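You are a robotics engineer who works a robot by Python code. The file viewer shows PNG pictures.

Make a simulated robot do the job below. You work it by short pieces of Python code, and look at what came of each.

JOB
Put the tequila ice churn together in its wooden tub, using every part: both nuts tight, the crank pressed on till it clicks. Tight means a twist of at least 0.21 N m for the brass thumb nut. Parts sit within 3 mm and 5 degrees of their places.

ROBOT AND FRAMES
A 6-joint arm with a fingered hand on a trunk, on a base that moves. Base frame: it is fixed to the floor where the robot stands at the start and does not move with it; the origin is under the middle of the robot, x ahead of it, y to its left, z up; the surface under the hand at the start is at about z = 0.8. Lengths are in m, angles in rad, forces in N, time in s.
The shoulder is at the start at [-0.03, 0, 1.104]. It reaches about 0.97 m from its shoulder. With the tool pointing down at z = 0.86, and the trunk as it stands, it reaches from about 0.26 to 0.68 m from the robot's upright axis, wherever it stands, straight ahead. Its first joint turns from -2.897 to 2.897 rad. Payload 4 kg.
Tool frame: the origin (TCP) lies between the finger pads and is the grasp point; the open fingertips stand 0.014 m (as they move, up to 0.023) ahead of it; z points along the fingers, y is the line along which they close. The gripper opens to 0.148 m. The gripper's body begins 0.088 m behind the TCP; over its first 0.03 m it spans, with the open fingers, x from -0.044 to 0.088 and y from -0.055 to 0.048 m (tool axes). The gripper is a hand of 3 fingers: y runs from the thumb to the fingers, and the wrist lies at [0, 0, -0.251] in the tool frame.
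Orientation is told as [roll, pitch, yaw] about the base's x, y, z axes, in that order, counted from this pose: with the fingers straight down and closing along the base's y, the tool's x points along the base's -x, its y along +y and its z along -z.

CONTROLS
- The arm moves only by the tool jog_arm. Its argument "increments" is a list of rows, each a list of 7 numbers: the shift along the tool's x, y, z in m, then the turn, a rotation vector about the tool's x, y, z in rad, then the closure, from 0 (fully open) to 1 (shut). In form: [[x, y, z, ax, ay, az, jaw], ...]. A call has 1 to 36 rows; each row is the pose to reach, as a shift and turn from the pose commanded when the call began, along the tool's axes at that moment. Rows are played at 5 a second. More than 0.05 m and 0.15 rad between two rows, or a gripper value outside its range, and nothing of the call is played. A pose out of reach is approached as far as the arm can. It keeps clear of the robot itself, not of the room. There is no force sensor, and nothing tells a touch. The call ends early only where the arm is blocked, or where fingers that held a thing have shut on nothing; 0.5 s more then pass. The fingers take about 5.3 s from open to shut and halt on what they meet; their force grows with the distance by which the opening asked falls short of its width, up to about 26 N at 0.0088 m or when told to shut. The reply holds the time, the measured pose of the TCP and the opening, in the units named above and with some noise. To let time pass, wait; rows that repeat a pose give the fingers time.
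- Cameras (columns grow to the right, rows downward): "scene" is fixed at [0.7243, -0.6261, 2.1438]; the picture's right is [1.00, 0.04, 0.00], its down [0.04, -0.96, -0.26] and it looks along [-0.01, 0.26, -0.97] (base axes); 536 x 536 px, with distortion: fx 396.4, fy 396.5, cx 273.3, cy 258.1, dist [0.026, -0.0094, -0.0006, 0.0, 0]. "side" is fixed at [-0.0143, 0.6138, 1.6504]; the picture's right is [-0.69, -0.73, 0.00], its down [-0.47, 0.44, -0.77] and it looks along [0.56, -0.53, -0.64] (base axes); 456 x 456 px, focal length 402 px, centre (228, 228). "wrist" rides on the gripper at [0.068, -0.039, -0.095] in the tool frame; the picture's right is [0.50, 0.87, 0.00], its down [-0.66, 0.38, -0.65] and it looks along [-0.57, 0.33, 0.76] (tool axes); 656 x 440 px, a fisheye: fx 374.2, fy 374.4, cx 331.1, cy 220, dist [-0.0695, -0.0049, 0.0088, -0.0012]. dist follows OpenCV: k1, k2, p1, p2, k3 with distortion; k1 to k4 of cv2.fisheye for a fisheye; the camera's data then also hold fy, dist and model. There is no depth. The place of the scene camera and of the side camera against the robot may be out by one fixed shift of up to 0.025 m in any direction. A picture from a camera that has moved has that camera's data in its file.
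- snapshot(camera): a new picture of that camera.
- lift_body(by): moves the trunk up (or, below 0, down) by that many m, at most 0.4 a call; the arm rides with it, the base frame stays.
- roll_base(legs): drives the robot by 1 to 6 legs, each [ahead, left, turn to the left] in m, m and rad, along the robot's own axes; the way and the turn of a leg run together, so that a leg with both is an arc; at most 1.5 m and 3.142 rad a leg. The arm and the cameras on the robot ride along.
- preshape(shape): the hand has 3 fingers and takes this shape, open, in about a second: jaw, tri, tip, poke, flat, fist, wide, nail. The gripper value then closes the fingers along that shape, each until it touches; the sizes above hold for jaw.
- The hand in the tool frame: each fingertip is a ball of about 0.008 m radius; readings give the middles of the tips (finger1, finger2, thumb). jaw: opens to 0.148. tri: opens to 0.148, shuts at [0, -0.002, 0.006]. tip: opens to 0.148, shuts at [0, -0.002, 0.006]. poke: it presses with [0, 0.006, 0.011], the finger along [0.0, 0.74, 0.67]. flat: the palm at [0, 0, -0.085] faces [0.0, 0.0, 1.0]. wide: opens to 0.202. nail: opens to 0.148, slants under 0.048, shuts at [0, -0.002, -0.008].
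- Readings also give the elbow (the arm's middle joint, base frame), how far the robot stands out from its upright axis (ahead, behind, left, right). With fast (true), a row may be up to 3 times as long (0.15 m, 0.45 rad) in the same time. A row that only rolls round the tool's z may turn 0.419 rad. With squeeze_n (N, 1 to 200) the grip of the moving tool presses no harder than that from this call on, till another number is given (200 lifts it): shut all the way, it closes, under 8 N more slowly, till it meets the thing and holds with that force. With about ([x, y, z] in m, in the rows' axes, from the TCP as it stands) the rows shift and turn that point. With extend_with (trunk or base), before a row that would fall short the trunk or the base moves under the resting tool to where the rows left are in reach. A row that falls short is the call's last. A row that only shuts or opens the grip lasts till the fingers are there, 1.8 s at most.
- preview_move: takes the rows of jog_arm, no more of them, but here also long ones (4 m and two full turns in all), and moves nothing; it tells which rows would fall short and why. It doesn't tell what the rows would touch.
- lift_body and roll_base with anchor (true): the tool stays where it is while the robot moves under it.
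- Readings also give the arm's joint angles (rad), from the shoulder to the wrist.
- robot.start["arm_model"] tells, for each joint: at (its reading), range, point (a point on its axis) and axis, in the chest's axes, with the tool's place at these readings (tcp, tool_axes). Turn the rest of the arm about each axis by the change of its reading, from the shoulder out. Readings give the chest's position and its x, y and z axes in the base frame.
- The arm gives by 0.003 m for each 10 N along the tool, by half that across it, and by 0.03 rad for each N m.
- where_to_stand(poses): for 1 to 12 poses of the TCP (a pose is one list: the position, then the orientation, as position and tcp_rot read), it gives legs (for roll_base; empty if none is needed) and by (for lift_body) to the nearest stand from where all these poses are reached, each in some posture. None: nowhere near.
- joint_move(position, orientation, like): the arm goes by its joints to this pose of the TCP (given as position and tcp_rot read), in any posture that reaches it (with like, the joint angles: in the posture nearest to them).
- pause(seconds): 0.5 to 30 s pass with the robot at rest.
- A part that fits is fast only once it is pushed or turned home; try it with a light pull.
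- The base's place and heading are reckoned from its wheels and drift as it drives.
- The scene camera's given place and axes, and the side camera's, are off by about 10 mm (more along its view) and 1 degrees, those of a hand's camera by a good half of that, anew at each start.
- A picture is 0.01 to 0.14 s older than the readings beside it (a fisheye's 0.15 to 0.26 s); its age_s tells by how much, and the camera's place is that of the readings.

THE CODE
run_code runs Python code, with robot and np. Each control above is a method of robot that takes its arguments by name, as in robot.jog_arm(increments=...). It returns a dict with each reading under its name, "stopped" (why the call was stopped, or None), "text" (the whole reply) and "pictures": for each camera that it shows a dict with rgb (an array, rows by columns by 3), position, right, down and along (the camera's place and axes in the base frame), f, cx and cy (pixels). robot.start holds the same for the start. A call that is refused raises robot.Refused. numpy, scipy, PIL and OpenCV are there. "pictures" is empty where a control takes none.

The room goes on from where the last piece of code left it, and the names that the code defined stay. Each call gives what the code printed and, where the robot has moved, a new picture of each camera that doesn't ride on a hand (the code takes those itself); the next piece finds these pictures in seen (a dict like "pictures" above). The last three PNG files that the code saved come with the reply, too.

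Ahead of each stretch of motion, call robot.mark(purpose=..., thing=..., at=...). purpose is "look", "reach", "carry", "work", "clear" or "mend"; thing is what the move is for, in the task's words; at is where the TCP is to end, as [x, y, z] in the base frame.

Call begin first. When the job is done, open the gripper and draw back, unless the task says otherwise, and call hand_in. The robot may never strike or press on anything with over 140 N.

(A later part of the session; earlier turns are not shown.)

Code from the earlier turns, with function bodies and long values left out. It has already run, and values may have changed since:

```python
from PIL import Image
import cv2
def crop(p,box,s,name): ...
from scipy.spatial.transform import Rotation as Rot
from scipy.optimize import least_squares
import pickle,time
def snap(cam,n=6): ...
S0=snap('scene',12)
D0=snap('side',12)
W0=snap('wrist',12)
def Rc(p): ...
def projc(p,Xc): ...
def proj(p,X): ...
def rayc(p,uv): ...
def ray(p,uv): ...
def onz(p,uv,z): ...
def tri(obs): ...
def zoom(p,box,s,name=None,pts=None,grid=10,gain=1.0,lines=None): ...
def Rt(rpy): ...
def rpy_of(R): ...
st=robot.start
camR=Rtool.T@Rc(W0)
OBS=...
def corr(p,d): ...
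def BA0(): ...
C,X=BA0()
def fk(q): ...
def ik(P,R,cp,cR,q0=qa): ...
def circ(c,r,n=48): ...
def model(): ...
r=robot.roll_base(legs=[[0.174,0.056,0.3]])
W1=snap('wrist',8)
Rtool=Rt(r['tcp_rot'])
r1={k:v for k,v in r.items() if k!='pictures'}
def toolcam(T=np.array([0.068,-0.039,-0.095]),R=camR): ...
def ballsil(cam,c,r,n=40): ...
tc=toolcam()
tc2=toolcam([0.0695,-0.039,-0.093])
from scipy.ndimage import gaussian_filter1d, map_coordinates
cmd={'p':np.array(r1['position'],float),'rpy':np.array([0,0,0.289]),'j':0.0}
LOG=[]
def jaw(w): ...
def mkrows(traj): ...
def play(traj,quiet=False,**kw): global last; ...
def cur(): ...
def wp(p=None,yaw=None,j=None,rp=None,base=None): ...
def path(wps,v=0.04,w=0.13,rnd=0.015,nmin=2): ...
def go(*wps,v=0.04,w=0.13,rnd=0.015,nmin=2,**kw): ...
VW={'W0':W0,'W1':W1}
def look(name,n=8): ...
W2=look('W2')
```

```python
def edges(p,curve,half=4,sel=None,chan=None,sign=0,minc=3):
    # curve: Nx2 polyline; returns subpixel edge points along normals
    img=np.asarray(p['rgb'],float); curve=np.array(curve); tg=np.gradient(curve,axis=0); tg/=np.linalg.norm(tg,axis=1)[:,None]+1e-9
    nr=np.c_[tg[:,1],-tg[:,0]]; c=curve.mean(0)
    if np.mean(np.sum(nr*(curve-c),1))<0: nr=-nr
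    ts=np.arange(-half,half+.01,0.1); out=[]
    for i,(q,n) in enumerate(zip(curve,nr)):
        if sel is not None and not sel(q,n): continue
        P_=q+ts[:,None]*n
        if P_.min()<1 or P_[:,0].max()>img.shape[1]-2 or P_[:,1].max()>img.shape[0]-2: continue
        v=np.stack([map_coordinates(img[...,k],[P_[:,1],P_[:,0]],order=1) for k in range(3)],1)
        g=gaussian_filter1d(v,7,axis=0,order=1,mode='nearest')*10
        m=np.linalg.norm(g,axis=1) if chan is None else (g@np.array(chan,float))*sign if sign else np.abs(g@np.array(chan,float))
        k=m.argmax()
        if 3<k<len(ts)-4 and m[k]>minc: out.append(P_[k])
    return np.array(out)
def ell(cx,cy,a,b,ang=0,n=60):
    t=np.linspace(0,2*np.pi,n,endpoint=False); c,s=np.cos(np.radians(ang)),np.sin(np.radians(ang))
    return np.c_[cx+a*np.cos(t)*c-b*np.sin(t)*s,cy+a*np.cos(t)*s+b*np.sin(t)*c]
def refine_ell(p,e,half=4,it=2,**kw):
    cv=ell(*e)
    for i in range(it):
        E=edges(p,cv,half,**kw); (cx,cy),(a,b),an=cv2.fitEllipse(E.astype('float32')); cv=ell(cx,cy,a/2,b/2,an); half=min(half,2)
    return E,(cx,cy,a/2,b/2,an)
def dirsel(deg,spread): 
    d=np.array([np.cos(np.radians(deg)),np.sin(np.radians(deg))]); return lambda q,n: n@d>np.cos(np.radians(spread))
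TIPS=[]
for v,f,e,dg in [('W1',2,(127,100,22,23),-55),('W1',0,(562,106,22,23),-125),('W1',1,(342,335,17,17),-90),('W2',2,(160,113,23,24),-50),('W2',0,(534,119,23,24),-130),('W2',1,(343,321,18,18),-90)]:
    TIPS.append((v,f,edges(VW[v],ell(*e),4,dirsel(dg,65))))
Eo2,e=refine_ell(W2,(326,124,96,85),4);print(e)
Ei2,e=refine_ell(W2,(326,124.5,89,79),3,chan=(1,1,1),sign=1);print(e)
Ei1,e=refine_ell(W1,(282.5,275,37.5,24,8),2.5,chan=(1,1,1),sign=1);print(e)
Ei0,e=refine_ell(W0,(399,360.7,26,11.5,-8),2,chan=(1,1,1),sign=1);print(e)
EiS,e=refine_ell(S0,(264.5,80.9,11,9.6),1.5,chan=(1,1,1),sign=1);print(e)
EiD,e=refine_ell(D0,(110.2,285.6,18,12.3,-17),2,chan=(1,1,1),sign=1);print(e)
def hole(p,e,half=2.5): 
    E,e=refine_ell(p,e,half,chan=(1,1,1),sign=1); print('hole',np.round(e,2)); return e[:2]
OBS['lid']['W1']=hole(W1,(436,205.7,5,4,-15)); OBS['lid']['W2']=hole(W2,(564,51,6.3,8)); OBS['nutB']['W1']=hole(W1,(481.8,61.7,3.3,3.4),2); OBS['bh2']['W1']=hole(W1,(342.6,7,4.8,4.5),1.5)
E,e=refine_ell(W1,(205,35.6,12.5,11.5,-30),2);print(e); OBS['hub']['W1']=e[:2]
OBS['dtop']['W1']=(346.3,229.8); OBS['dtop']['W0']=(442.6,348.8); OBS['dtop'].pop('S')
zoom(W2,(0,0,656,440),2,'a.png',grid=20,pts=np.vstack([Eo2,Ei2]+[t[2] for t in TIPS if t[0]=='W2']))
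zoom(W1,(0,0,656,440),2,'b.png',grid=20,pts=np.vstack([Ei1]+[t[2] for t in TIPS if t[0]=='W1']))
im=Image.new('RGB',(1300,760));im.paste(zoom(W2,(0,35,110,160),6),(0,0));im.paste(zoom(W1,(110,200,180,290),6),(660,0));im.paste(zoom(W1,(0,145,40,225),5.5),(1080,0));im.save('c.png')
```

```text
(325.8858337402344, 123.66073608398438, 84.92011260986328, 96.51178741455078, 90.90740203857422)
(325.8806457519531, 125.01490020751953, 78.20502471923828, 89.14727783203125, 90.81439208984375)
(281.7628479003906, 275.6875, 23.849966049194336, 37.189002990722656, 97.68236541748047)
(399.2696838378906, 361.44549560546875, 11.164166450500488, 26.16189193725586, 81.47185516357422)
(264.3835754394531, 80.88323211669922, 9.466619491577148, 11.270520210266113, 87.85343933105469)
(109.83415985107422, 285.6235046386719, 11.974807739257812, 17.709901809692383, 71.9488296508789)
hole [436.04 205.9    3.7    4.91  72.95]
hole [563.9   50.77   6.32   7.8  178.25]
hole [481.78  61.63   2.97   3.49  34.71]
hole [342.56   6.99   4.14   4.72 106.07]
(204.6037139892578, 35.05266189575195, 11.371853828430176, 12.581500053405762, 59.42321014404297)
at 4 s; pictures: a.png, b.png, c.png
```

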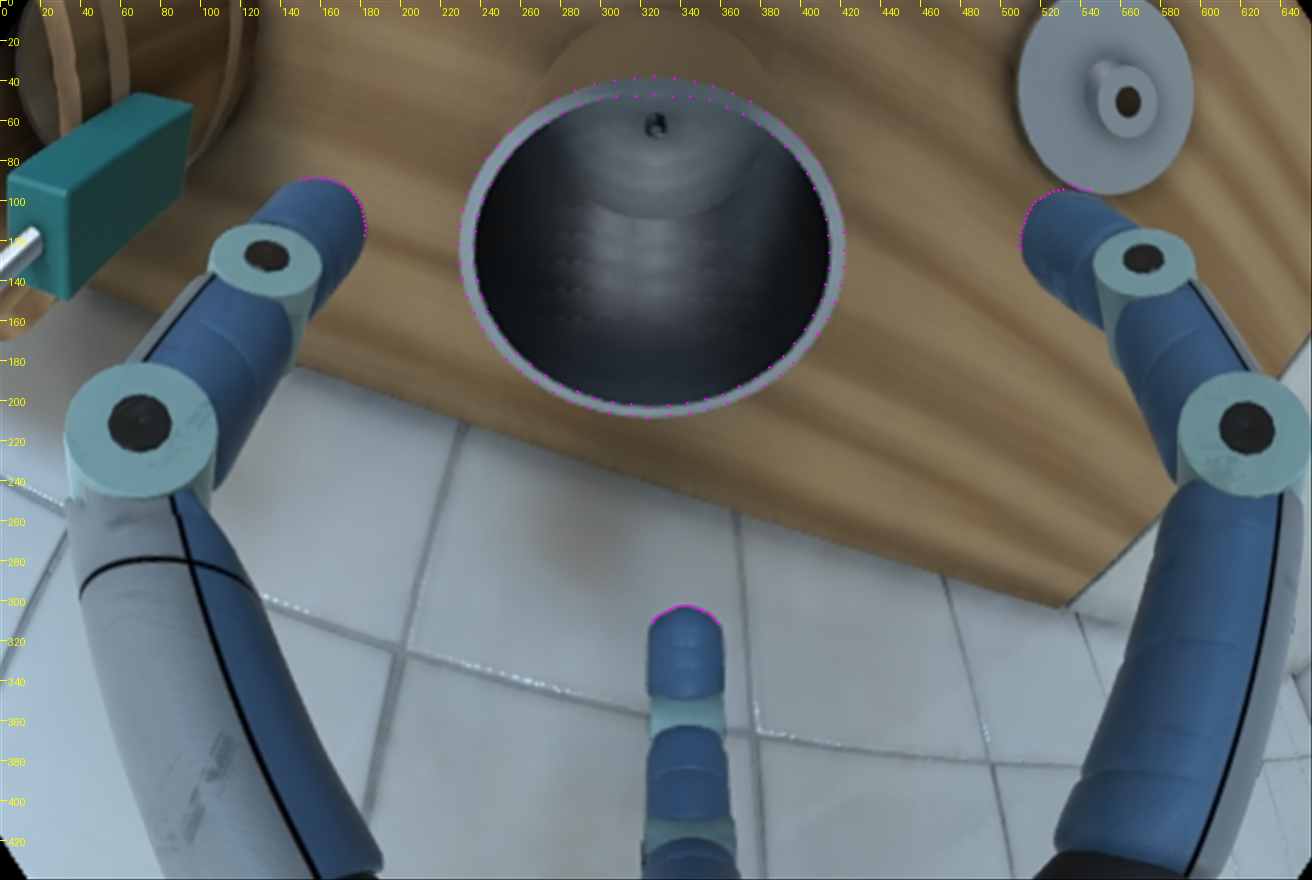

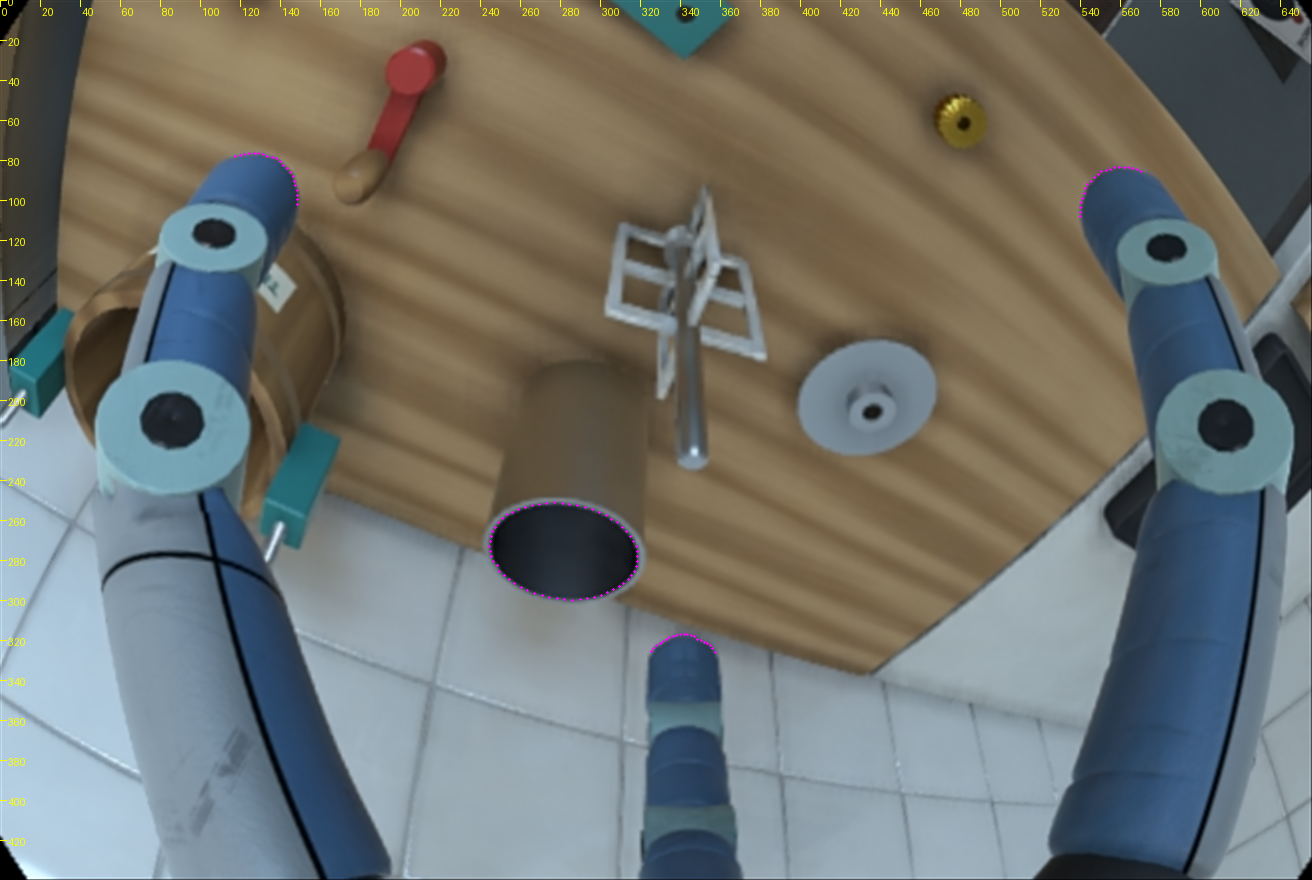

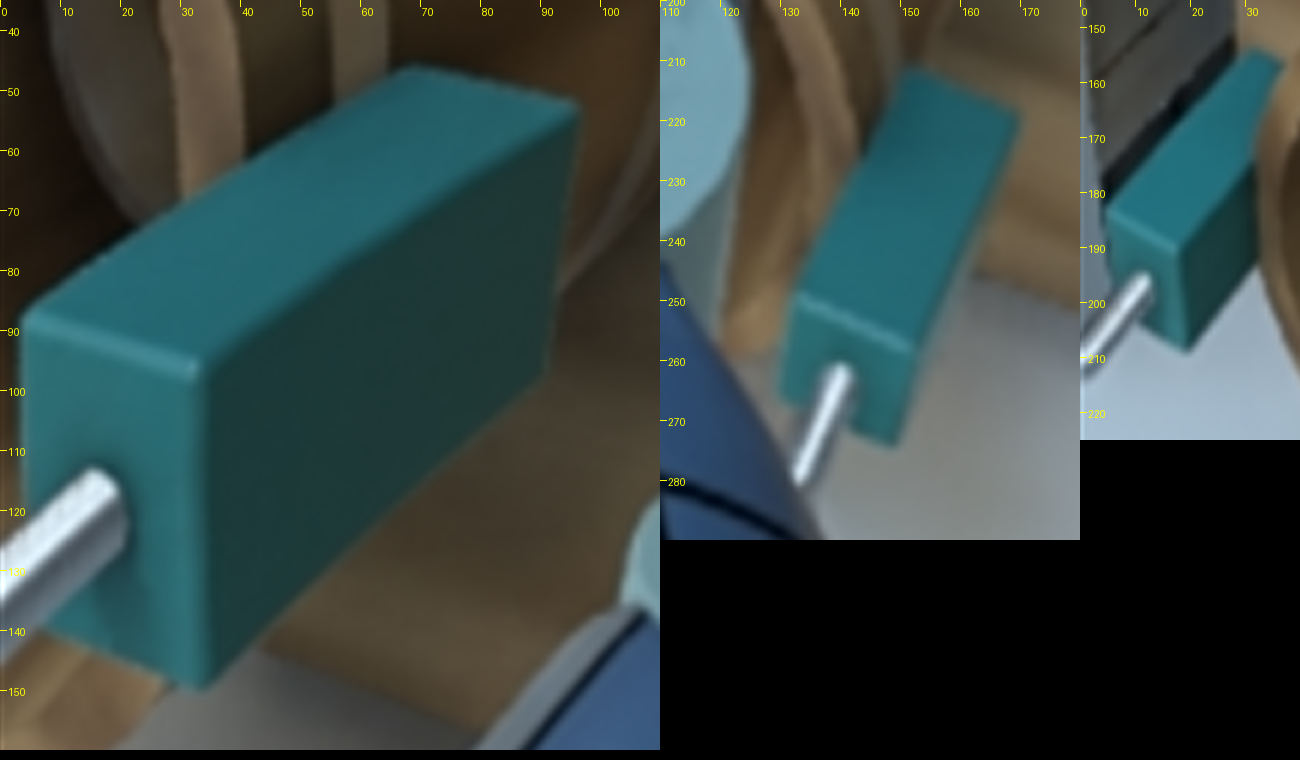

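```python
OBS['s2b'].update(W1=(140.2,262.5),W2=(17.2,120)); OBS['s1b'].update(W1=(11.3,196.8)); OBS.pop('cantop',None)
OBS['p2ni']={'W1':(132.5,248.7),'W2':(3.5,87.5)};OBS['p2no']={'W1':(152.7,258),'W2':(33.5,95.5)};OBS['p2fo']={'W1':(149.2,274.7),'W2':(34.2,150.3)}
OBS['p2bni']={'W1':(151.3,210.5),'W2':(68.5,45.2)};OBS['p2bno']={'W1':(170,218.8),'W2':(96.7,52.2)}
CIRC=[('W2','cantop','r_cano',Eo2),('W2','cantop','r_cani',Ei2),('W1','cantop','r_cani',Ei1),('W0','cantop','r_cani',Ei0),('S','cantop','r_caniS',EiS),('D','cantop','r_caniD',EiD)]
MT=np.array([0.069,-0.039,-0.0933]); MR=camR.copy()
PAR={'S':np.zeros(6),'D':np.zeros(6),'he':np.zeros(6),'odo':np.zeros(3),'rt':np.array([0.008]),'cantop':X['cantop'].copy(),'r_cano':np.array([.044]),'r_cani':np.array([.041]),'r_caniS':np.array([.041]),'r_caniD':np.array([.041])}
for k in X: PAR[k]=X[k].copy()
FIX={'S':S0,'D':D0}
EXTRA=[]
def toolpose(v):
    p=VW[v]; R=Rc(p)@MR.T; return p['position']-R@MT,R
def hecam(P=None):
    P=PAR if P is None else P
    return corr(toolcam(MT,MR),P['he'])
def toolfit(v,P=None):
    P=PAR if P is None else P
    t,R=toolpose(v); n=P.get('n'+v,np.zeros(6)); t=t+n[:3]; R=Rot.from_rotvec(n[3:]).as_matrix()@R
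    if v=='W0':
        Q=Rot.from_euler('z',P['odo'][2]).as_matrix(); t=Q@t+[P['odo'][0],P['odo'][1],0]; R=Q@R
    return t,R
def cam(v,P=None):
    P=PAR if P is None else P
    if v in FIX: return corr(FIX[v],P[v])
    t,R=toolfit(v,P); h=hecam(P); q=dict(VW[v]); q['position']=t+R@h['position']; q['right'],q['down'],q['along']=(R@Rc(h)).T; return q
def circres(c,dc,ctr,rad):
    R=Rc(c); d=dc@R.T; Q=c['position']+d*((ctr[2]-c['position'][2])/d[:,2])[:,None]; e=Q-ctr; L=np.linalg.norm(e,axis=1); u=e/L[:,None]
    tg=np.c_[-u[:,1],u[:,0],0*L]; nn=np.cross(d,tg); nn/=np.linalg.norm(nn,axis=1)[:,None]
    return (L-rad)*np.abs(np.sum(nn*u,1))/np.linalg.norm(Q-c['position'],axis=1)*c['f']
def BA(show=True,sp=0.0003,sr=0.0012):
    views=sorted({c for o in OBS.values() for c in o}|{c[0] for c in CIRC})
    for v in views:
        if v not in FIX: PAR.setdefault('n'+v,np.zeros(6))
    for k,o in OBS.items():
        if k not in PAR: PAR[k]=tri([(cam(c),np.array(uv)) for c,uv in o.items()])[0]
    keys=list(PAR); ix=np.r_[0,np.cumsum([len(PAR[k]) for k in keys])]
    un=lambda x:{k:x[ix[i]:ix[i+1]] for i,k in enumerate(keys)}
    cr=[rayc(FIX.get(c[0],W0),c[3]) for c in CIRC]; tr=[rayc(W0,t[2]) for t in TIPS]
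    byv={v:[(k,o[v]) for k,o in OBS.items() if v in o] for v in views}
    def f(x,rep=False):
        P=un(x); Cs={v:cam(v,P) for v in views}; r=[]
        for v,L in byv.items():
            if not L: continue
            e=proj(Cs[v],np.array([P[k] for k,_ in L]))-np.array([uv for _,uv in L]); r.append(e.ravel()/(0.3 if v in FIX else 0.45))
            if rep: print(v,'rms',np.sqrt((e**2).mean()).round(2),{k:ee.round(1).tolist() for (k,_),ee in zip(L,e) if np.abs(ee).max()>0.9})
        for (v,k,rk,E),dc in zip(CIRC,cr):
            e=circres(Cs[v],dc,P[k],P[rk][0]); r.append(e/0.3*np.sqrt(8/len(e)))
            if rep and e.std()+abs(e.mean())>0.4: print('circ',v,k,e.mean().round(2),e.std().round(2))
        h=hecam(P); Rh=Rc(h)
        for (v,fi,E),dc in zip(TIPS,tr):
            c=np.array(VW[v]['rd']['fingertips'][fi])-h['position']; L=np.linalg.norm(c)
            e=(np.arccos(np.clip(dc@Rh.T@c/L,-1,1))-np.arcsin(P['rt'][0]/L))*374; r.append(e/1.3*np.sqrt(3/len(e)))
            if rep and abs(e.mean())+e.std()>2: print('tip',v,fi,e.mean().round(2),e.std().round(2))
        for v in 'SD': r.append(P[v]/np.array([.015,.015,.02,.015,.015,.015]))
        r.append(P['he']/np.array([.004,.004,.005,.008,.008,.008])); r.append(P['odo']/np.array([.005,.005,.01])); r.append((P['rt']-0.0082)/0.0005)
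        for v in views:
            if v not in FIX: r.append(P['n'+v]/np.array([sp]*3+[sr]*3))
        for g in EXTRA: r.append(np.atleast_1d(g(P)))
        return np.concatenate(r)
    s=least_squares(f,np.concatenate([PAR[k] for k in keys]),x_scale=0.001,loss='soft_l1',f_scale=2,max_nfev=25)
    PAR.update({k:v.copy() for k,v in un(s.x).items()}); global SD
    SD=un(np.sqrt(np.abs(np.diag(np.linalg.pinv(s.jac.T@s.jac)))))
    print('cost',round(s.cost,1)); f(s.x,True)
    for k in (keys if show is True else show): print(k,PAR[k],'+-',(SD[k]*1e3).round(1))
EXTRA+= [lambda P:(P['s1b'][2]-P['s2b'][2])/.0003,lambda P:(P['s1t'][2]-P['s2t'][2])/.0003,lambda P:(P['nutA'][2]-P['nutB'][2])/.0003,lambda P:(P['bh1'][2]-P['bh2'][2])/.0003,
 lambda P:(P['s1b']-P['s1t'])[:2]/.0003,lambda P:(P['s2b']-P['s2t'])[:2]/.0003,lambda P:((P['bh1']+P['bh2'])/2-P['bc'])[:2]/.0002,
 lambda P:(np.linalg.norm(P['s1b']-P['s2b'])-np.linalg.norm(P['bh1']-P['bh2']))/.0002]
t=time.time();BA();print(time.time()-t)
```

```text
cost 42.4
D rms 0.16 {}
S rms 0.14 {}
W0 rms 0.33 {'dtop': [0.3, 1.4]}
W1 rms 0.24 {}
W2 rms 0.12 {}
circ W2 cantop 0.05 0.38
tip W1 0 0.3 1.72
tip W2 0 0.77 1.72
S [ 0.0128 -0.0018 -0.0044  0.0005 -0.0038  0.0185] +- [6.2 5.3 4.8 3.6 4.3 2.9]
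D [-0.0154 -0.011   0.0096 -0.0041  0.0064  0.009 ] +- [4.3 4.  2.2 3.6 4.  2.7]
he [-0.0061  0.0004  0.0034 -0.0002 -0.0002 -0.0035] +- [0.3 0.6 0.6 1.4 1.8 1.8]
odo [-0.0011  0.0032 -0.0106] +- [1.1 1.5 2.1]
rt [0.0089] +- [0.4]
cantop [0.6743 0.3702 0.9241] +- [0.5 0.5 0.9]
r_cano [0.0448] +- [0.2]
r_cani [0.0412] +- [0.1]
r_caniS [0.0404] +- [0.5]
r_caniD [0.0404] +- [0.3]
nutA [0.5778 0.015  0.8146] +- [1.2 0.9 1.4]
nutB [0.3683 0.3621 0.8146] +- [0.7 0.9 1.4]
bh1 [0.4587 0.0345 0.8103] +- [1.  0.8 1.5]
bh2 [0.4461 0.2237 0.8103] +- [0.6 0.6 1.5]
bc [0.4524 0.1291 0.8264] +- [0.8 0.7 1.6]
lid [0.5225 0.4864 0.8216] +- [0.6 0.8 1.2]
hub [0.5619 0.1418 0.8207] +- [0.8 0.6 1.5]
s1t [0.7991 0.0516 0.9835] +- [1.2 0.8 1.1]
s1b [0.7992 0.0516 0.9564] +- [1.1 0.8 1. ]
s2t [0.7438 0.2329 0.9835] +- [0.8 0.6 1.1]
s2b [0.7438 0.2329 0.9563] +- [0.7 0.5 1. ]
dtop [0.5404 0.3242 0.9825] +- [0.7 0.8 1.3]
nW0 [-0.      0.      0.0001  0.0001  0.0003 -0.0002] +- [0.3 0.3 0.3 1.1 1.1 1.2]
nW1 [ 0.     -0.     -0.      0.0008 -0.0008  0.0003] +- [0.3 0.3 0.3 1.1 1.1 1.1]
nW2 [-0.      0.     -0.     -0.0003 -0.0001 -0.0001] +- [0.3 0.3 0.3 1.1 1.1 1.1]
p2ni [0.7326 0.2169 0.9556] +- [0.9 0.6 1.1]
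p2no [0.7251 0.2403 0.9554] +- [0.8 0.6 1.1]
p2fo [0.7546 0.2494 0.9558] +- [1.  0.6 1.1]
p2bni [0.7324 0.2168 0.8941] +- [0.9 0.7 1.3]
p2bno [0.7254 0.2401 0.8944] +- [0.9 0.6 1.3]
1.4368135929107666
at 4 s; pictures: none, as the robot has not moved
```

```python
robot.mark(purpose="reach",thing="churn can",at=[0.674,0.370,0.914])
go(wp([0.6743,0.3700,0.945],j=jaw(0.112)),wp([0.6743,0.3700,0.914],j=jaw(0.102)),v=0.03)
def grip(w=0.0,n=1,**kw): return play([wp(j=jaw(w))]*n,**kw)
grip(0.0,squeeze_n=20)
W3=look('W3')
zoom(W3,(0,0,656,440),2,'c.png',grid=20,lines=[proj(cam('W3'),circ(PAR['cantop'],PAR['r_cani'][0]))])
```

```text
t 5.8 pos [0.6753, 0.3684, 0.9122] rot [0.002, 0.0, 0.198] err mm [ 1.  -1.6 -1.8] w 0.0968 tips [[0.0462, 0.0266, 0.0056], [-0.0461, 0.0267, 0.0057], [0.0004, -0.0572, 0.0065]] q [-0.218, 0.703, 0.0, 1.307, -0.037, 0.983, -1.246] chest [0.1058, 0.0652, 1.11]
t 7.1 pos [0.6751, 0.3685, 0.9119] rot [0.002, 0.0, 0.198] err mm [ 0.8 -1.5 -2.1] w 0.0824 tips [[0.0429, 0.0245, 0.0061], [-0.0434, 0.0255, 0.006], [-0.0004, -0.0498, 0.0057]] q [-0.218, 0.703, 0.0, 1.309, -0.038, 0.983, -1.244] chest [0.1058, 0.0652, 1.11]
W3 cam in read tool [ 0.0698 -0.0384 -0.0935] [ 0.0021  0.0001 -0.0003] | in cmd tool [ 0.0694 -0.0401 -0.0913] [0.0001 0.0001 0.0017]
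at 7 s; pictures: scene, side, c.png
```

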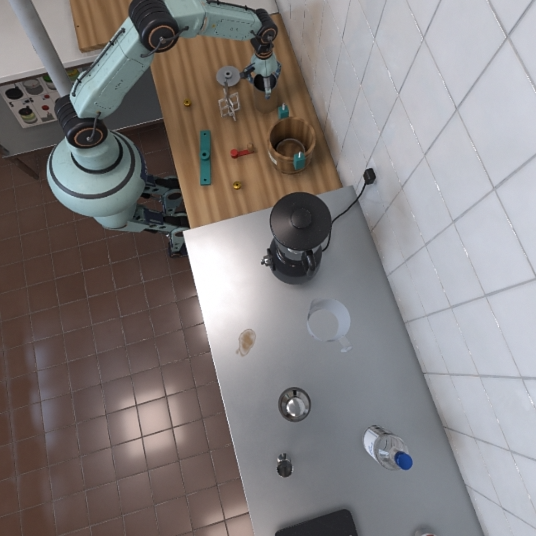

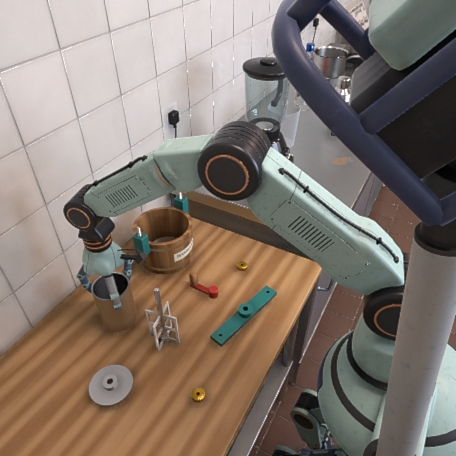

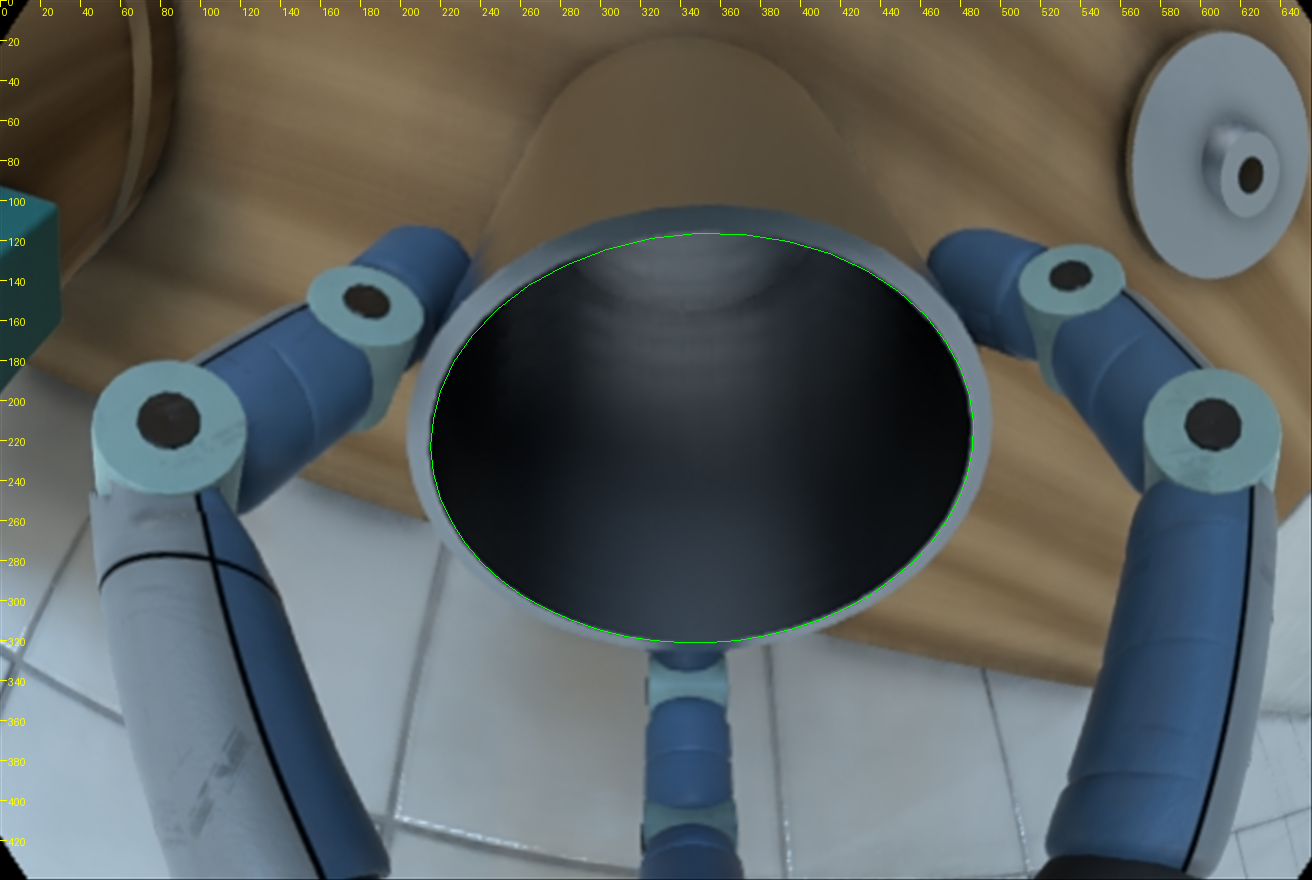

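```python
tubc=(PAR['s1b']+PAR['s2b'])/2
robot.mark(purpose="carry",thing="churn can",at=[tubc[0],tubc[1],0.925])
T=path([wp([0.6743,0.37,1.06]),wp([0.69,0.335,1.122],0.13),wp([tubc[0]-0.003,tubc[1]+0.012,1.122],-0.2),wp([tubc[0],tubc[1],1.055],-0.22)],v=0.04,rnd=0.012)
print(len(T),robot.preview_move(increments=mkrows(T))['text'])
play(T)
W4=look('W4')
zoom(W4,(0,0,656,440),2,'c.png',grid=20,lines=[proj(cam('W4'),circ([*tubc[:2],0.924],0.082))],pts=proj(cam('W4'),np.array([PAR[k] for k in OBS])))
```

```text
15 every row is in reach
fingertips at the last pose, as now bent (base frame): [[0.734, 0.176, 1.048], [0.818, 0.157, 1.048], [0.76, 0.094, 1.048]]
t 10.6 pos [0.7717, 0.1418, 1.0535] rot [0.001, 0.001, -0.223] err mm [ 0.2 -0.4 -1.5] w 0.0818 tips [[0.0429, 0.026, 0.0062], [-0.0423, 0.0264, 0.0056], [-0.0002, -0.0487, 0.0064]] q [0.192, 0.649, 0.0, 0.979, 0.028, 1.367, -1.255] chest [0.1059, 0.0652, 1.11]
W4 cam in read tool [ 0.0688 -0.039  -0.0952] [ 0.0024 -0.0009 -0.0022] | in cmd tool [ 0.0685 -0.0392 -0.0937] [0.0014 0.0001 0.0008]
at 11 s; pictures: scene, side, c.png
```

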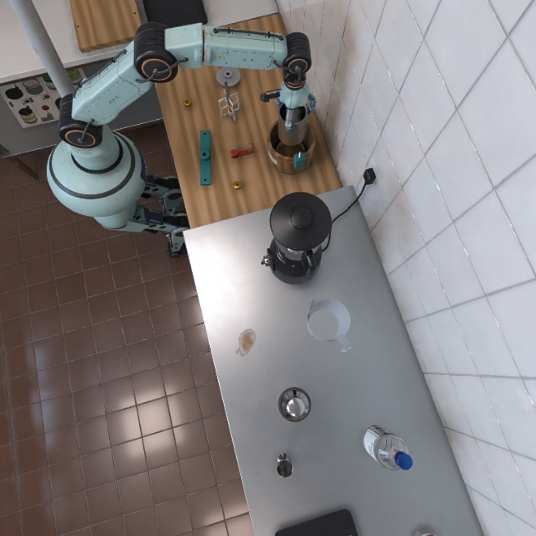

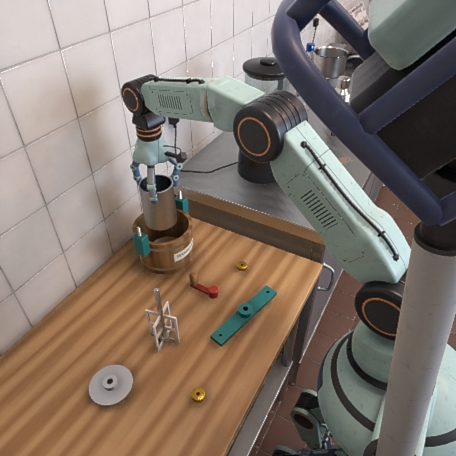

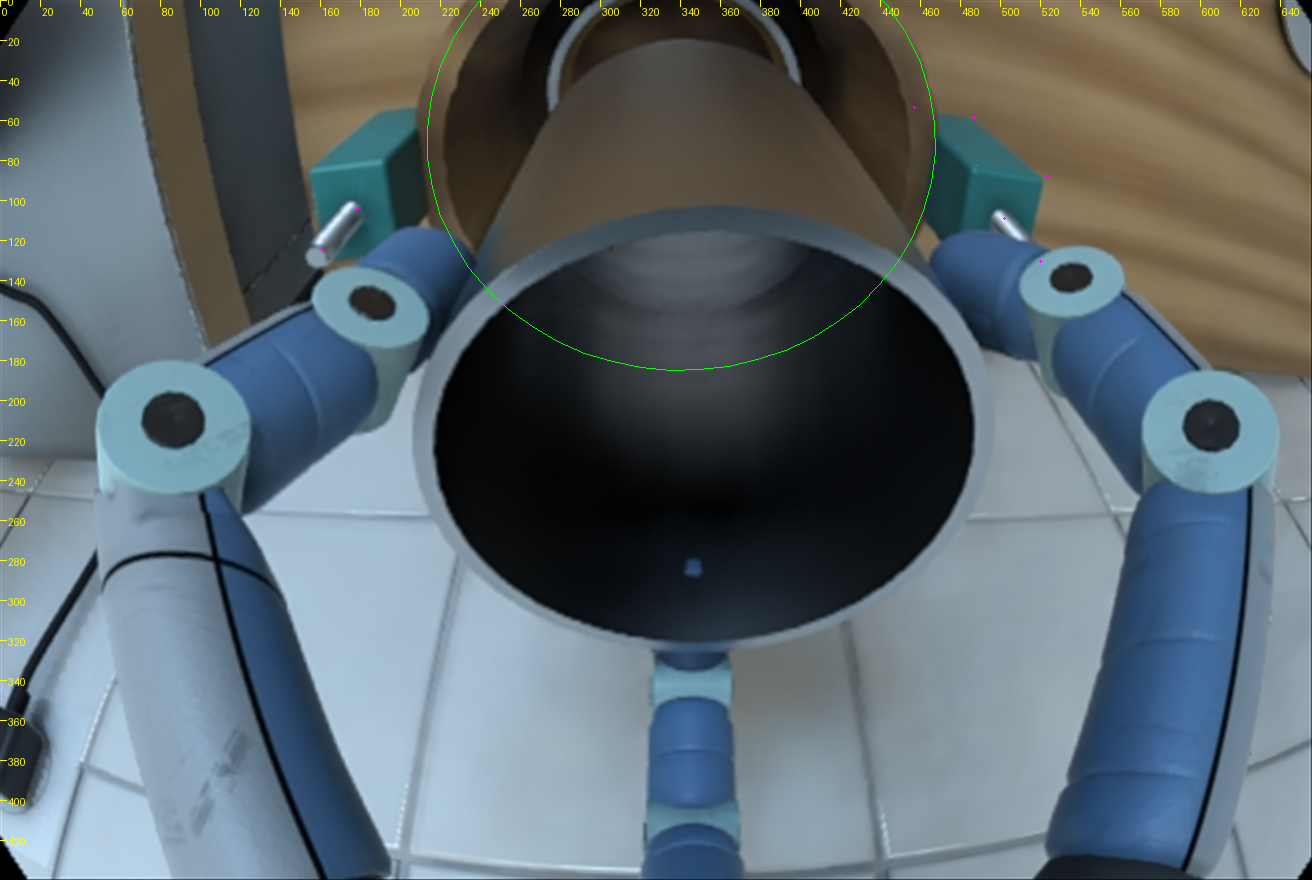

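```python
def montage(ims,name):
    im=Image.new('RGB',(sum(i.width for i in ims),max(i.height for i in ims)));x=0
    for i in ims: im.paste(i,(x,0));x+=i.width
    im.save(name)
montage([zoom(W4,(140,45,220,145),8),zoom(W4,(455,45,535,145),8)],'a.png')
zoom(W4,(230,0,450,90),6,'b.png',gain=1.8)
S4=snap('scene',3);D4=snap('side',3)
tp,Rp=toolfit('W4')
L=[circ([tp[0],tp[1],tp[2]+0.012],0.044),circ([tp[0],tp[1],tp[2]-0.11],0.044)]
montage([zoom(S4,(255,90,330,180),8,lines=[proj(cam('S'),l) for l in L]),zoom(D4,(120,160,200,280),8,lines=[proj(cam('D'),l) for l in L])],'c.png')
```

```text
at 11 s; pictures: a.png, b.png, c.png
```

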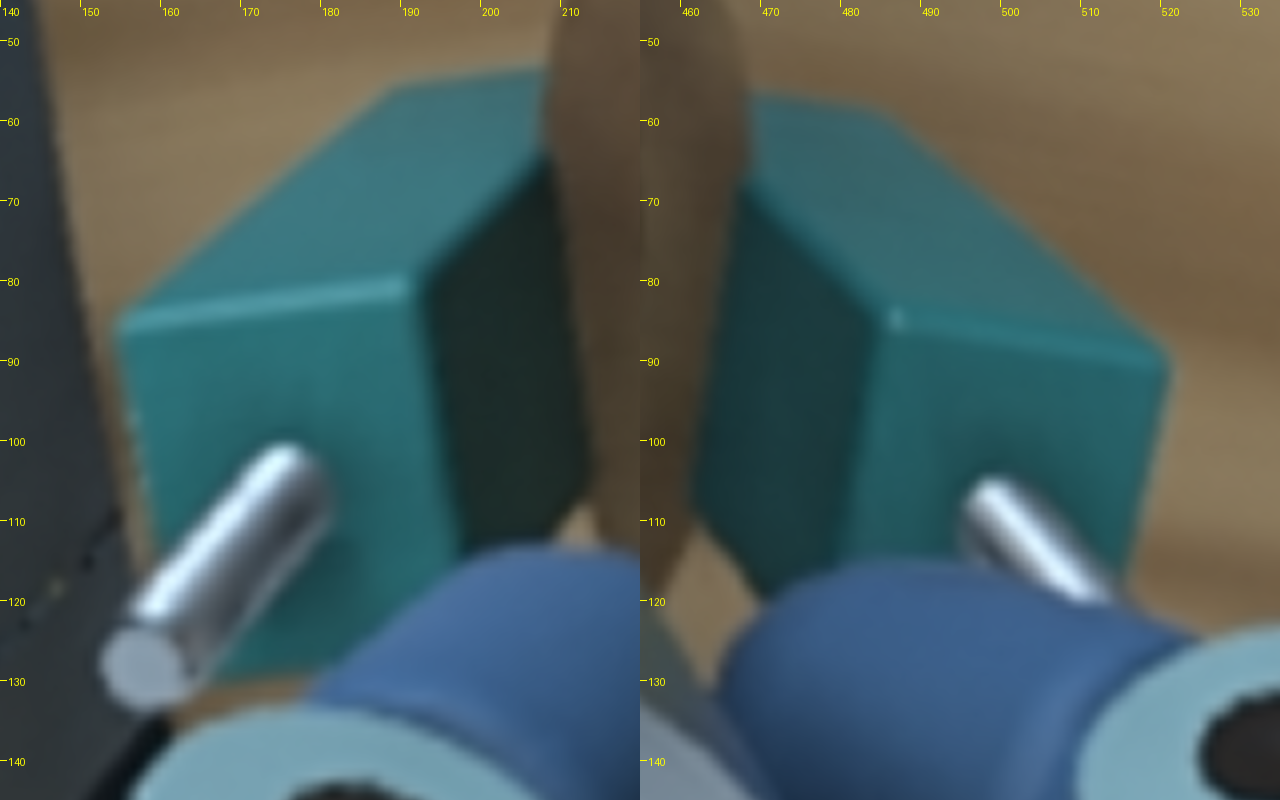

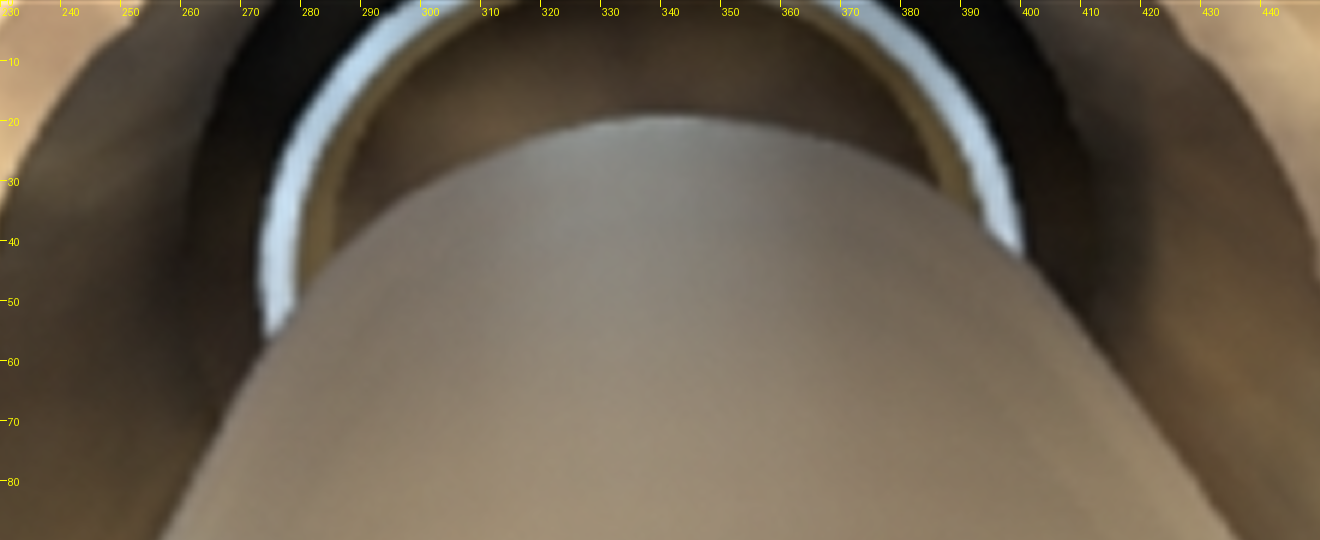

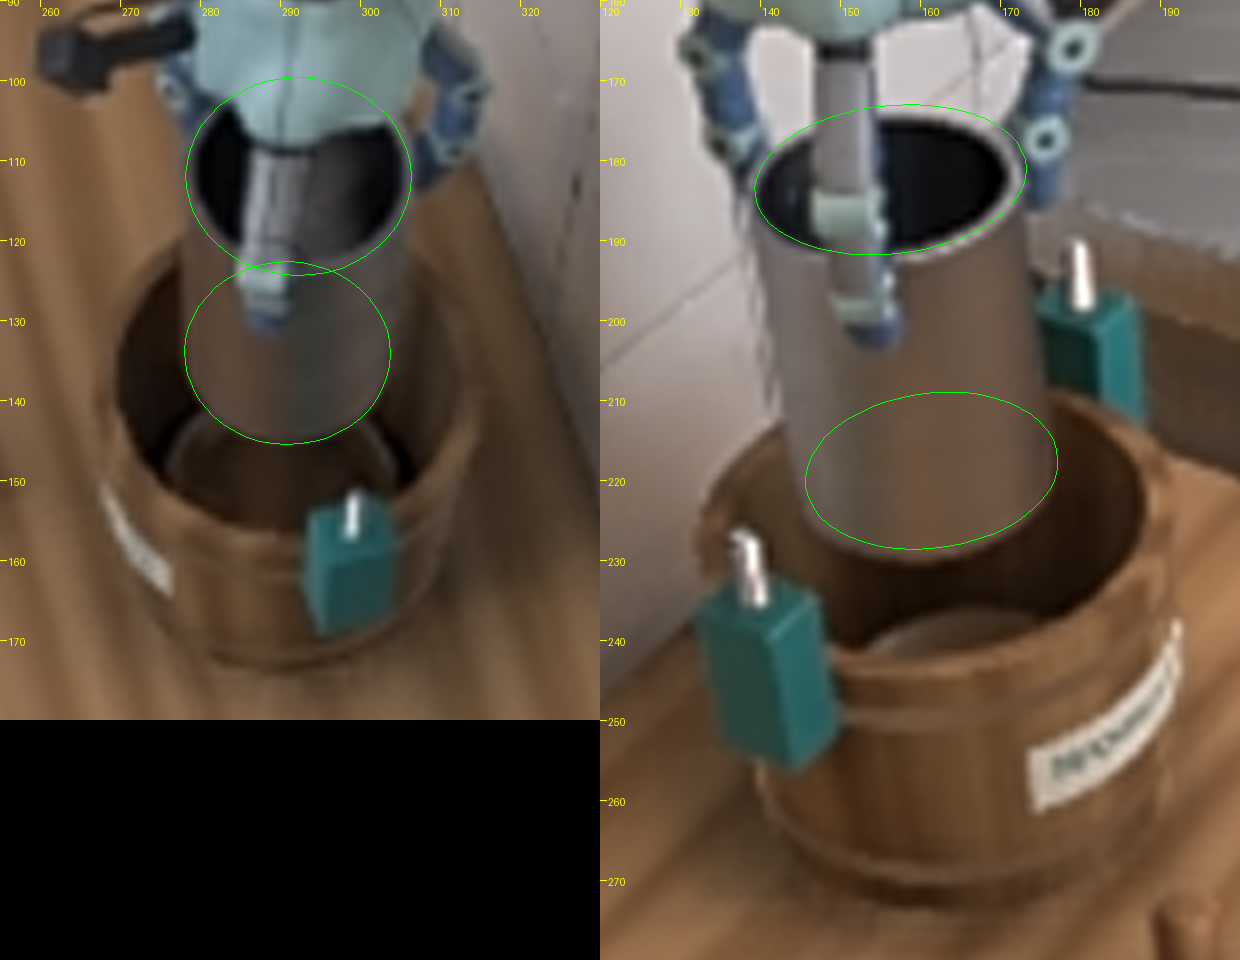

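```python
OBS['s1t'].update(W4=(157.9,128.4),W0=(171.1,373.6),S=(299.4,151.4),D=(180,190.1)); OBS['s2t'].update(W0=(298.3,396.2),S=(283.1,103.3),D=(137.9,226.9))
OBS['s1b']['W4']=(176.2,106);OBS['s2b']['W4']=(499.6,110.3);OBS['p2ni']['W4']=(485.5,84);OBS['p2no']['W4']=(521.7,89);OBS['p2bno']['W4']=(485,58.3)
OBS['lid']['W3']=hole(W3,(625.3,87.5,6.2,9.2,10))
Ei4,e=refine_ell(W4,(352,218.5,135,103,-3),4,chan=(1,1,1),sign=1);print(e)
Ei3,e=refine_ell(W3,(351,219,135,103,-3),4,chan=(1,1,1),sign=1);print(e)
EiD4=edges(D4,ell(155.5,183,15.5,8,-3),1.5,sel=lambda q,n:q[0]>157 or q[0]<144,chan=(1,1,1),sign=1)
Er=edges(W4,ell(337,46,64,55,0,120),4,sel=lambda q,n:q[1]<(50 if q[0]<300 else 36),chan=(1,1,1),sign=-1)
Eri=edges(W4,ell(337,46,58,50,0,120),4,sel=lambda q,n:q[1]<(46 if q[0]<300 else 33),chan=(1,1,1),sign=1)
ErS=edges(S0,ell(290,150.3,14.8,12.8),1.2,sel=dirsel(-90,80),chan=(1,1,1),sign=-1)
PAR.update(can4=tp+[0,0,.012],can3=PAR['cantop'].copy(),ring=np.array([*tubc[:2],0.83]),r_ring=np.array([.054]),r_ringi=np.array([.05]),r_ringS=np.array([.054]))
CIRC+=[('W4','can4','r_cani',Ei4),('D','can4','r_caniD',EiD4),('W3','can3','r_cani',Ei3),('W4','ring','r_ring',Er),('W4','ring','r_ringi',Eri),('S','ring','r_ringS',ErS)]
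def ccenter(tips):
    t=np.array(tips)[:,:2]; A=2*(t[1:]-t[0]); b=(t[1:]**2).sum(1)-(t[0]**2).sum(); c=np.linalg.solve(A,b); return c,np.linalg.norm(t[0]-c)
def intool(v,Xw,P=None):
    t,R=toolfit(v,P); return R.T@(np.array(Xw)-t)
EXTRA+=[lambda P:(intool('W4',P['can4'],P)[:2]-ccenter(W4['rd']['fingertips'])[0])/.0005,lambda P:(intool('W3',P['can3'],P)[:2]-ccenter(W3['rd']['fingertips'])[0])/.0005,
 lambda P:(P['can3']-P['cantop'])/np.array([.001,.001,.0003]),lambda P:((P['s1b']+P['s2b'])/2-P['ring'])[:2]/.0002,lambda P:(P['r_ring']-P['r_ringS'])/.001]
for v,f,e,dg in [('W4',2,(211,138,25,25),-70),('W4',0,(490,140,25,25),-110),('W3',2,(209,138,25,25),-70),('W3',0,(489,139,25,25),-110)]:
    TIPS.append((v,f,edges(VW[v],ell(*e),4,dirsel(dg,45),chan=(1,0,-1),sign=1)))
BA()
print(ccenter(W4['rd']['fingertips']),intool('W4',PAR['can4']),ccenter(W3['rd']['fingertips']),intool('W3',PAR['can3']))
c4=cam('W4')
zoom(W4,(130,0,560,340),3,'a.png',grid=20,gain=1.5,pts=np.vstack([Er,Eri,Ei4]+[t[2] for t in TIPS if t[0]=='W4']),lines=[proj(c4,circ(PAR['can4']-[0,0,.122],0.0442)),proj(c4,circ([*PAR['ring'][:2],0.812],0.046))])
```

```text
hole [625.21  87.43   6.17   9.26   9.79]
(351.9443054199219, 218.28578186035156, 102.46382141113281, 135.1407012939453, 86.30863189697266)
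(350.0046691894531, 217.99021911621094, 102.6957015991211, 135.49005126953125, 86.65099334716797)
cost 68.3
D rms 0.21 {}
S rms 0.15 {}
W0 rms 0.34 {'dtop': [0.3, 1.3]}
W1 rms 0.28 {'dtop': [-0.1, -1.0]}
W2 rms 0.14 {}
W3 rms 0.01 {}
W4 rms 0.18 {}
circ W2 cantop 0.06 0.38
tip W1 0 -0.07 2.05
tip W4 0 1.62 0.86
S [ 0.0164  0.0024 -0.0047  0.0019 -0.0065  0.0198] +- [5.2 4.8 4.2 3.4 3.5 2.3]
D [-0.0134 -0.0084  0.0082 -0.0025  0.0055  0.0122] +- [3.8 3.7 1.7 3.3 3.5 2. ]
he [-0.0062 -0.0004  0.0041  0.0002 -0.0006 -0.0018] +- [0.2 0.6 0.5 1.1 1.3 1.2]
odo [-0.002   0.0025 -0.0106] +- [0.9 1.4 2. ]
rt [0.0096] +- [0.4]
cantop [0.6748 0.3699 0.9227] +- [0.4 0.4 0.8]
r_cano [0.0449] +- [0.1]
r_cani [0.0413] +- [0.1]
r_caniS [0.0405] +- [0.5]
r_caniD [0.0405] +- [0.3]
nutA [0.5777 0.014  0.8126] +- [0.9 0.7 1.2]
nutB [0.3681 0.3625 0.8126] +- [0.6 0.7 1.2]
bh1 [0.4583 0.0336 0.8081] +- [0.8 0.6 1.3]
bh2 [0.446  0.2236 0.8081] +- [0.5 0.5 1.3]
bc [0.4521 0.1286 0.8242] +- [0.6 0.5 1.4]
lid [0.5228 0.4866 0.82  ] +- [0.5 0.6 1. ]
hub [0.562  0.1412 0.8187] +- [0.7 0.5 1.3]
s1t [0.8002 0.0501 0.9832] +- [0.6 0.5 0.9]
s1b [0.8002 0.05   0.9547] +- [0.6 0.5 0.9]
s2t [0.7446 0.2321 0.9832] +- [0.5 0.4 0.9]
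s2b [0.7447 0.2322 0.9546] +- [0.4 0.4 0.8]
dtop [0.5405 0.324  0.9811] +- [0.7 0.8 1.2]
nW0 [-0.      0.      0.0002  0.0003 -0.0004 -0.0002] +- [0.3 0.3 0.3 1.  1.  1.2]
nW1 [-0.0001 -0.0001  0.0001  0.0005 -0.0012  0.0001] +- [0.3 0.3 0.3 1.  1.1 0.9]
nW2 [ 0.0003 -0.0001 -0.0001 -0.0007 -0.0003  0.0004] +- [0.3 0.2 0.2 1.1 1.1 1.1]
p2ni [0.7336 0.216  0.9537] +- [0.4 0.4 0.9]
p2no [0.7258 0.2397 0.9538] +- [0.4 0.4 0.8]
p2fo [0.7553 0.2488 0.9542] +- [0.9 0.5 1.1]
p2bni [0.7329 0.2161 0.8925] +- [0.8 0.6 1.2]
p2bno [0.726  0.2392 0.8924] +- [0.5 0.4 1. ]
can4 [0.7723 0.1434 1.0656] +- [0.4 0.4 0.8]
can3 [0.6746 0.3697 0.9227] +- [0.4 0.4 0.8]
ring [0.7725 0.1411 0.8316] +- [0.5 0.4 1.8]
r_ring [0.0541] +- [0.3]
r_ringi [0.0496] +- [0.2]
r_ringS [0.0547] +- [0.7]
nW3 [ 0.      0.      0.     -0.0002  0.0003  0.    ] +- [0.3 0.3 0.3 1.1 1.1 1.1]
nW4 [-0.0003  0.0003 -0.0002  0.0004  0.0007  0.0001] +- [0.3 0.3 0.3 1.1 1.1 1.1]
(array([0.0002, 0.0009]), np.float64(0.049565409671719726)) [-0.0003  0.0016 -0.0105] (array([-0.0005,  0.    ]), np.float64(0.049848300703725784)) [-0.0005  0.0009 -0.0107]
at 11 s; pictures: a.png
```

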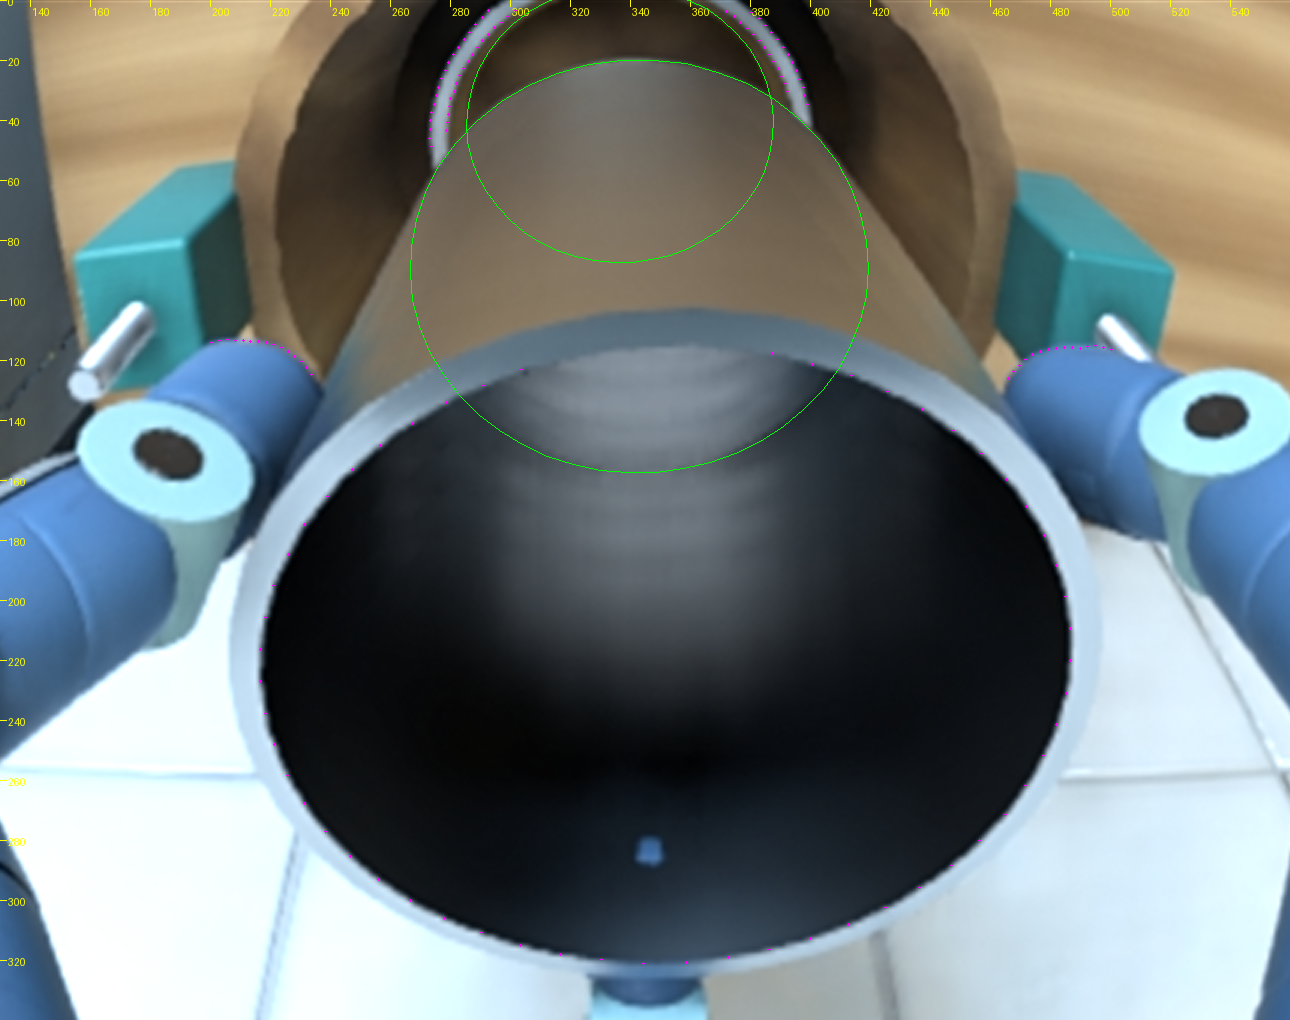

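```python
robot.mark(purpose="carry",thing="churn can",at=[0.7716,0.1402,0.922])
T1=path([wp([0.7716,0.1402,0.99]),wp([0.7716,0.1402,0.945])],v=0.03)[:-1]
T2=[wp([0.7716,0.1402,z]) for z in (0.940,0.933,0.928,0.9245,0.922)]
play(np.vstack([T1,T2]))
W5=look('W5')
def fitcirc(c,E,r=None,z=None,x0=None):
    dc=rayc(c,E)
    def un(x): return np.array([x[0],x[1],x[2] if z is None else z]),(x[2] if r is None else r)
    s=least_squares(lambda x:circres(c,dc,*un(x)),x0,x_scale=.001,loss='soft_l1',f_scale=.4); return (*un(s.x),s.fun.std())
Ei5,e=refine_ell(W5,(352,220,135,103,-3),7,chan=(1,1,1),sign=1);print(e)
f5=fitcirc(cam('W5'),Ei5,r=PAR['r_cani'][0],x0=[0.772,0.141,0.934]);print(f5,intool('W5',f5[0]),toolpose('W5')[0])
zoom(W5,(0,0,656,440),2,'c.png',grid=20,pts=np.vstack([Ei5,proj(cam('W5'),np.array([PAR[k] for k in OBS]))]))
```

```text
t 12.7 pos [0.7713, 0.141, 0.9252] rot [0.001, -0.001, -0.221] err mm [-0.3  0.8  3.2] w 0.0818 tips [[0.0429, 0.026, 0.0062], [-0.0435, 0.0267, 0.0061], [-0.0002, -0.0487, 0.0064]] q [0.188, 0.756, 0.0, 1.159, 0.031, 1.079, -1.264] chest [0.1042, 0.064, 1.1079]
W5 cam in read tool [ 0.0684 -0.0402 -0.0955] [-0.     -0.0014 -0.0011] | in cmd tool [ 0.069  -0.0395 -0.0986] [-0.001  -0.0024 -0.0001]
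(352.5034484863281, 220.0499725341797, 101.86900329589844, 135.0938262939453, 86.37761688232422)
(array([0.7726, 0.1415, 0.9384]), np.float64(0.04125197716873394), np.float64(0.2899601760630863)) [-0.0006  0.0019 -0.0109] [0.7717 0.1397 0.9275]
at 13 s; pictures: scene, side, c.png
```

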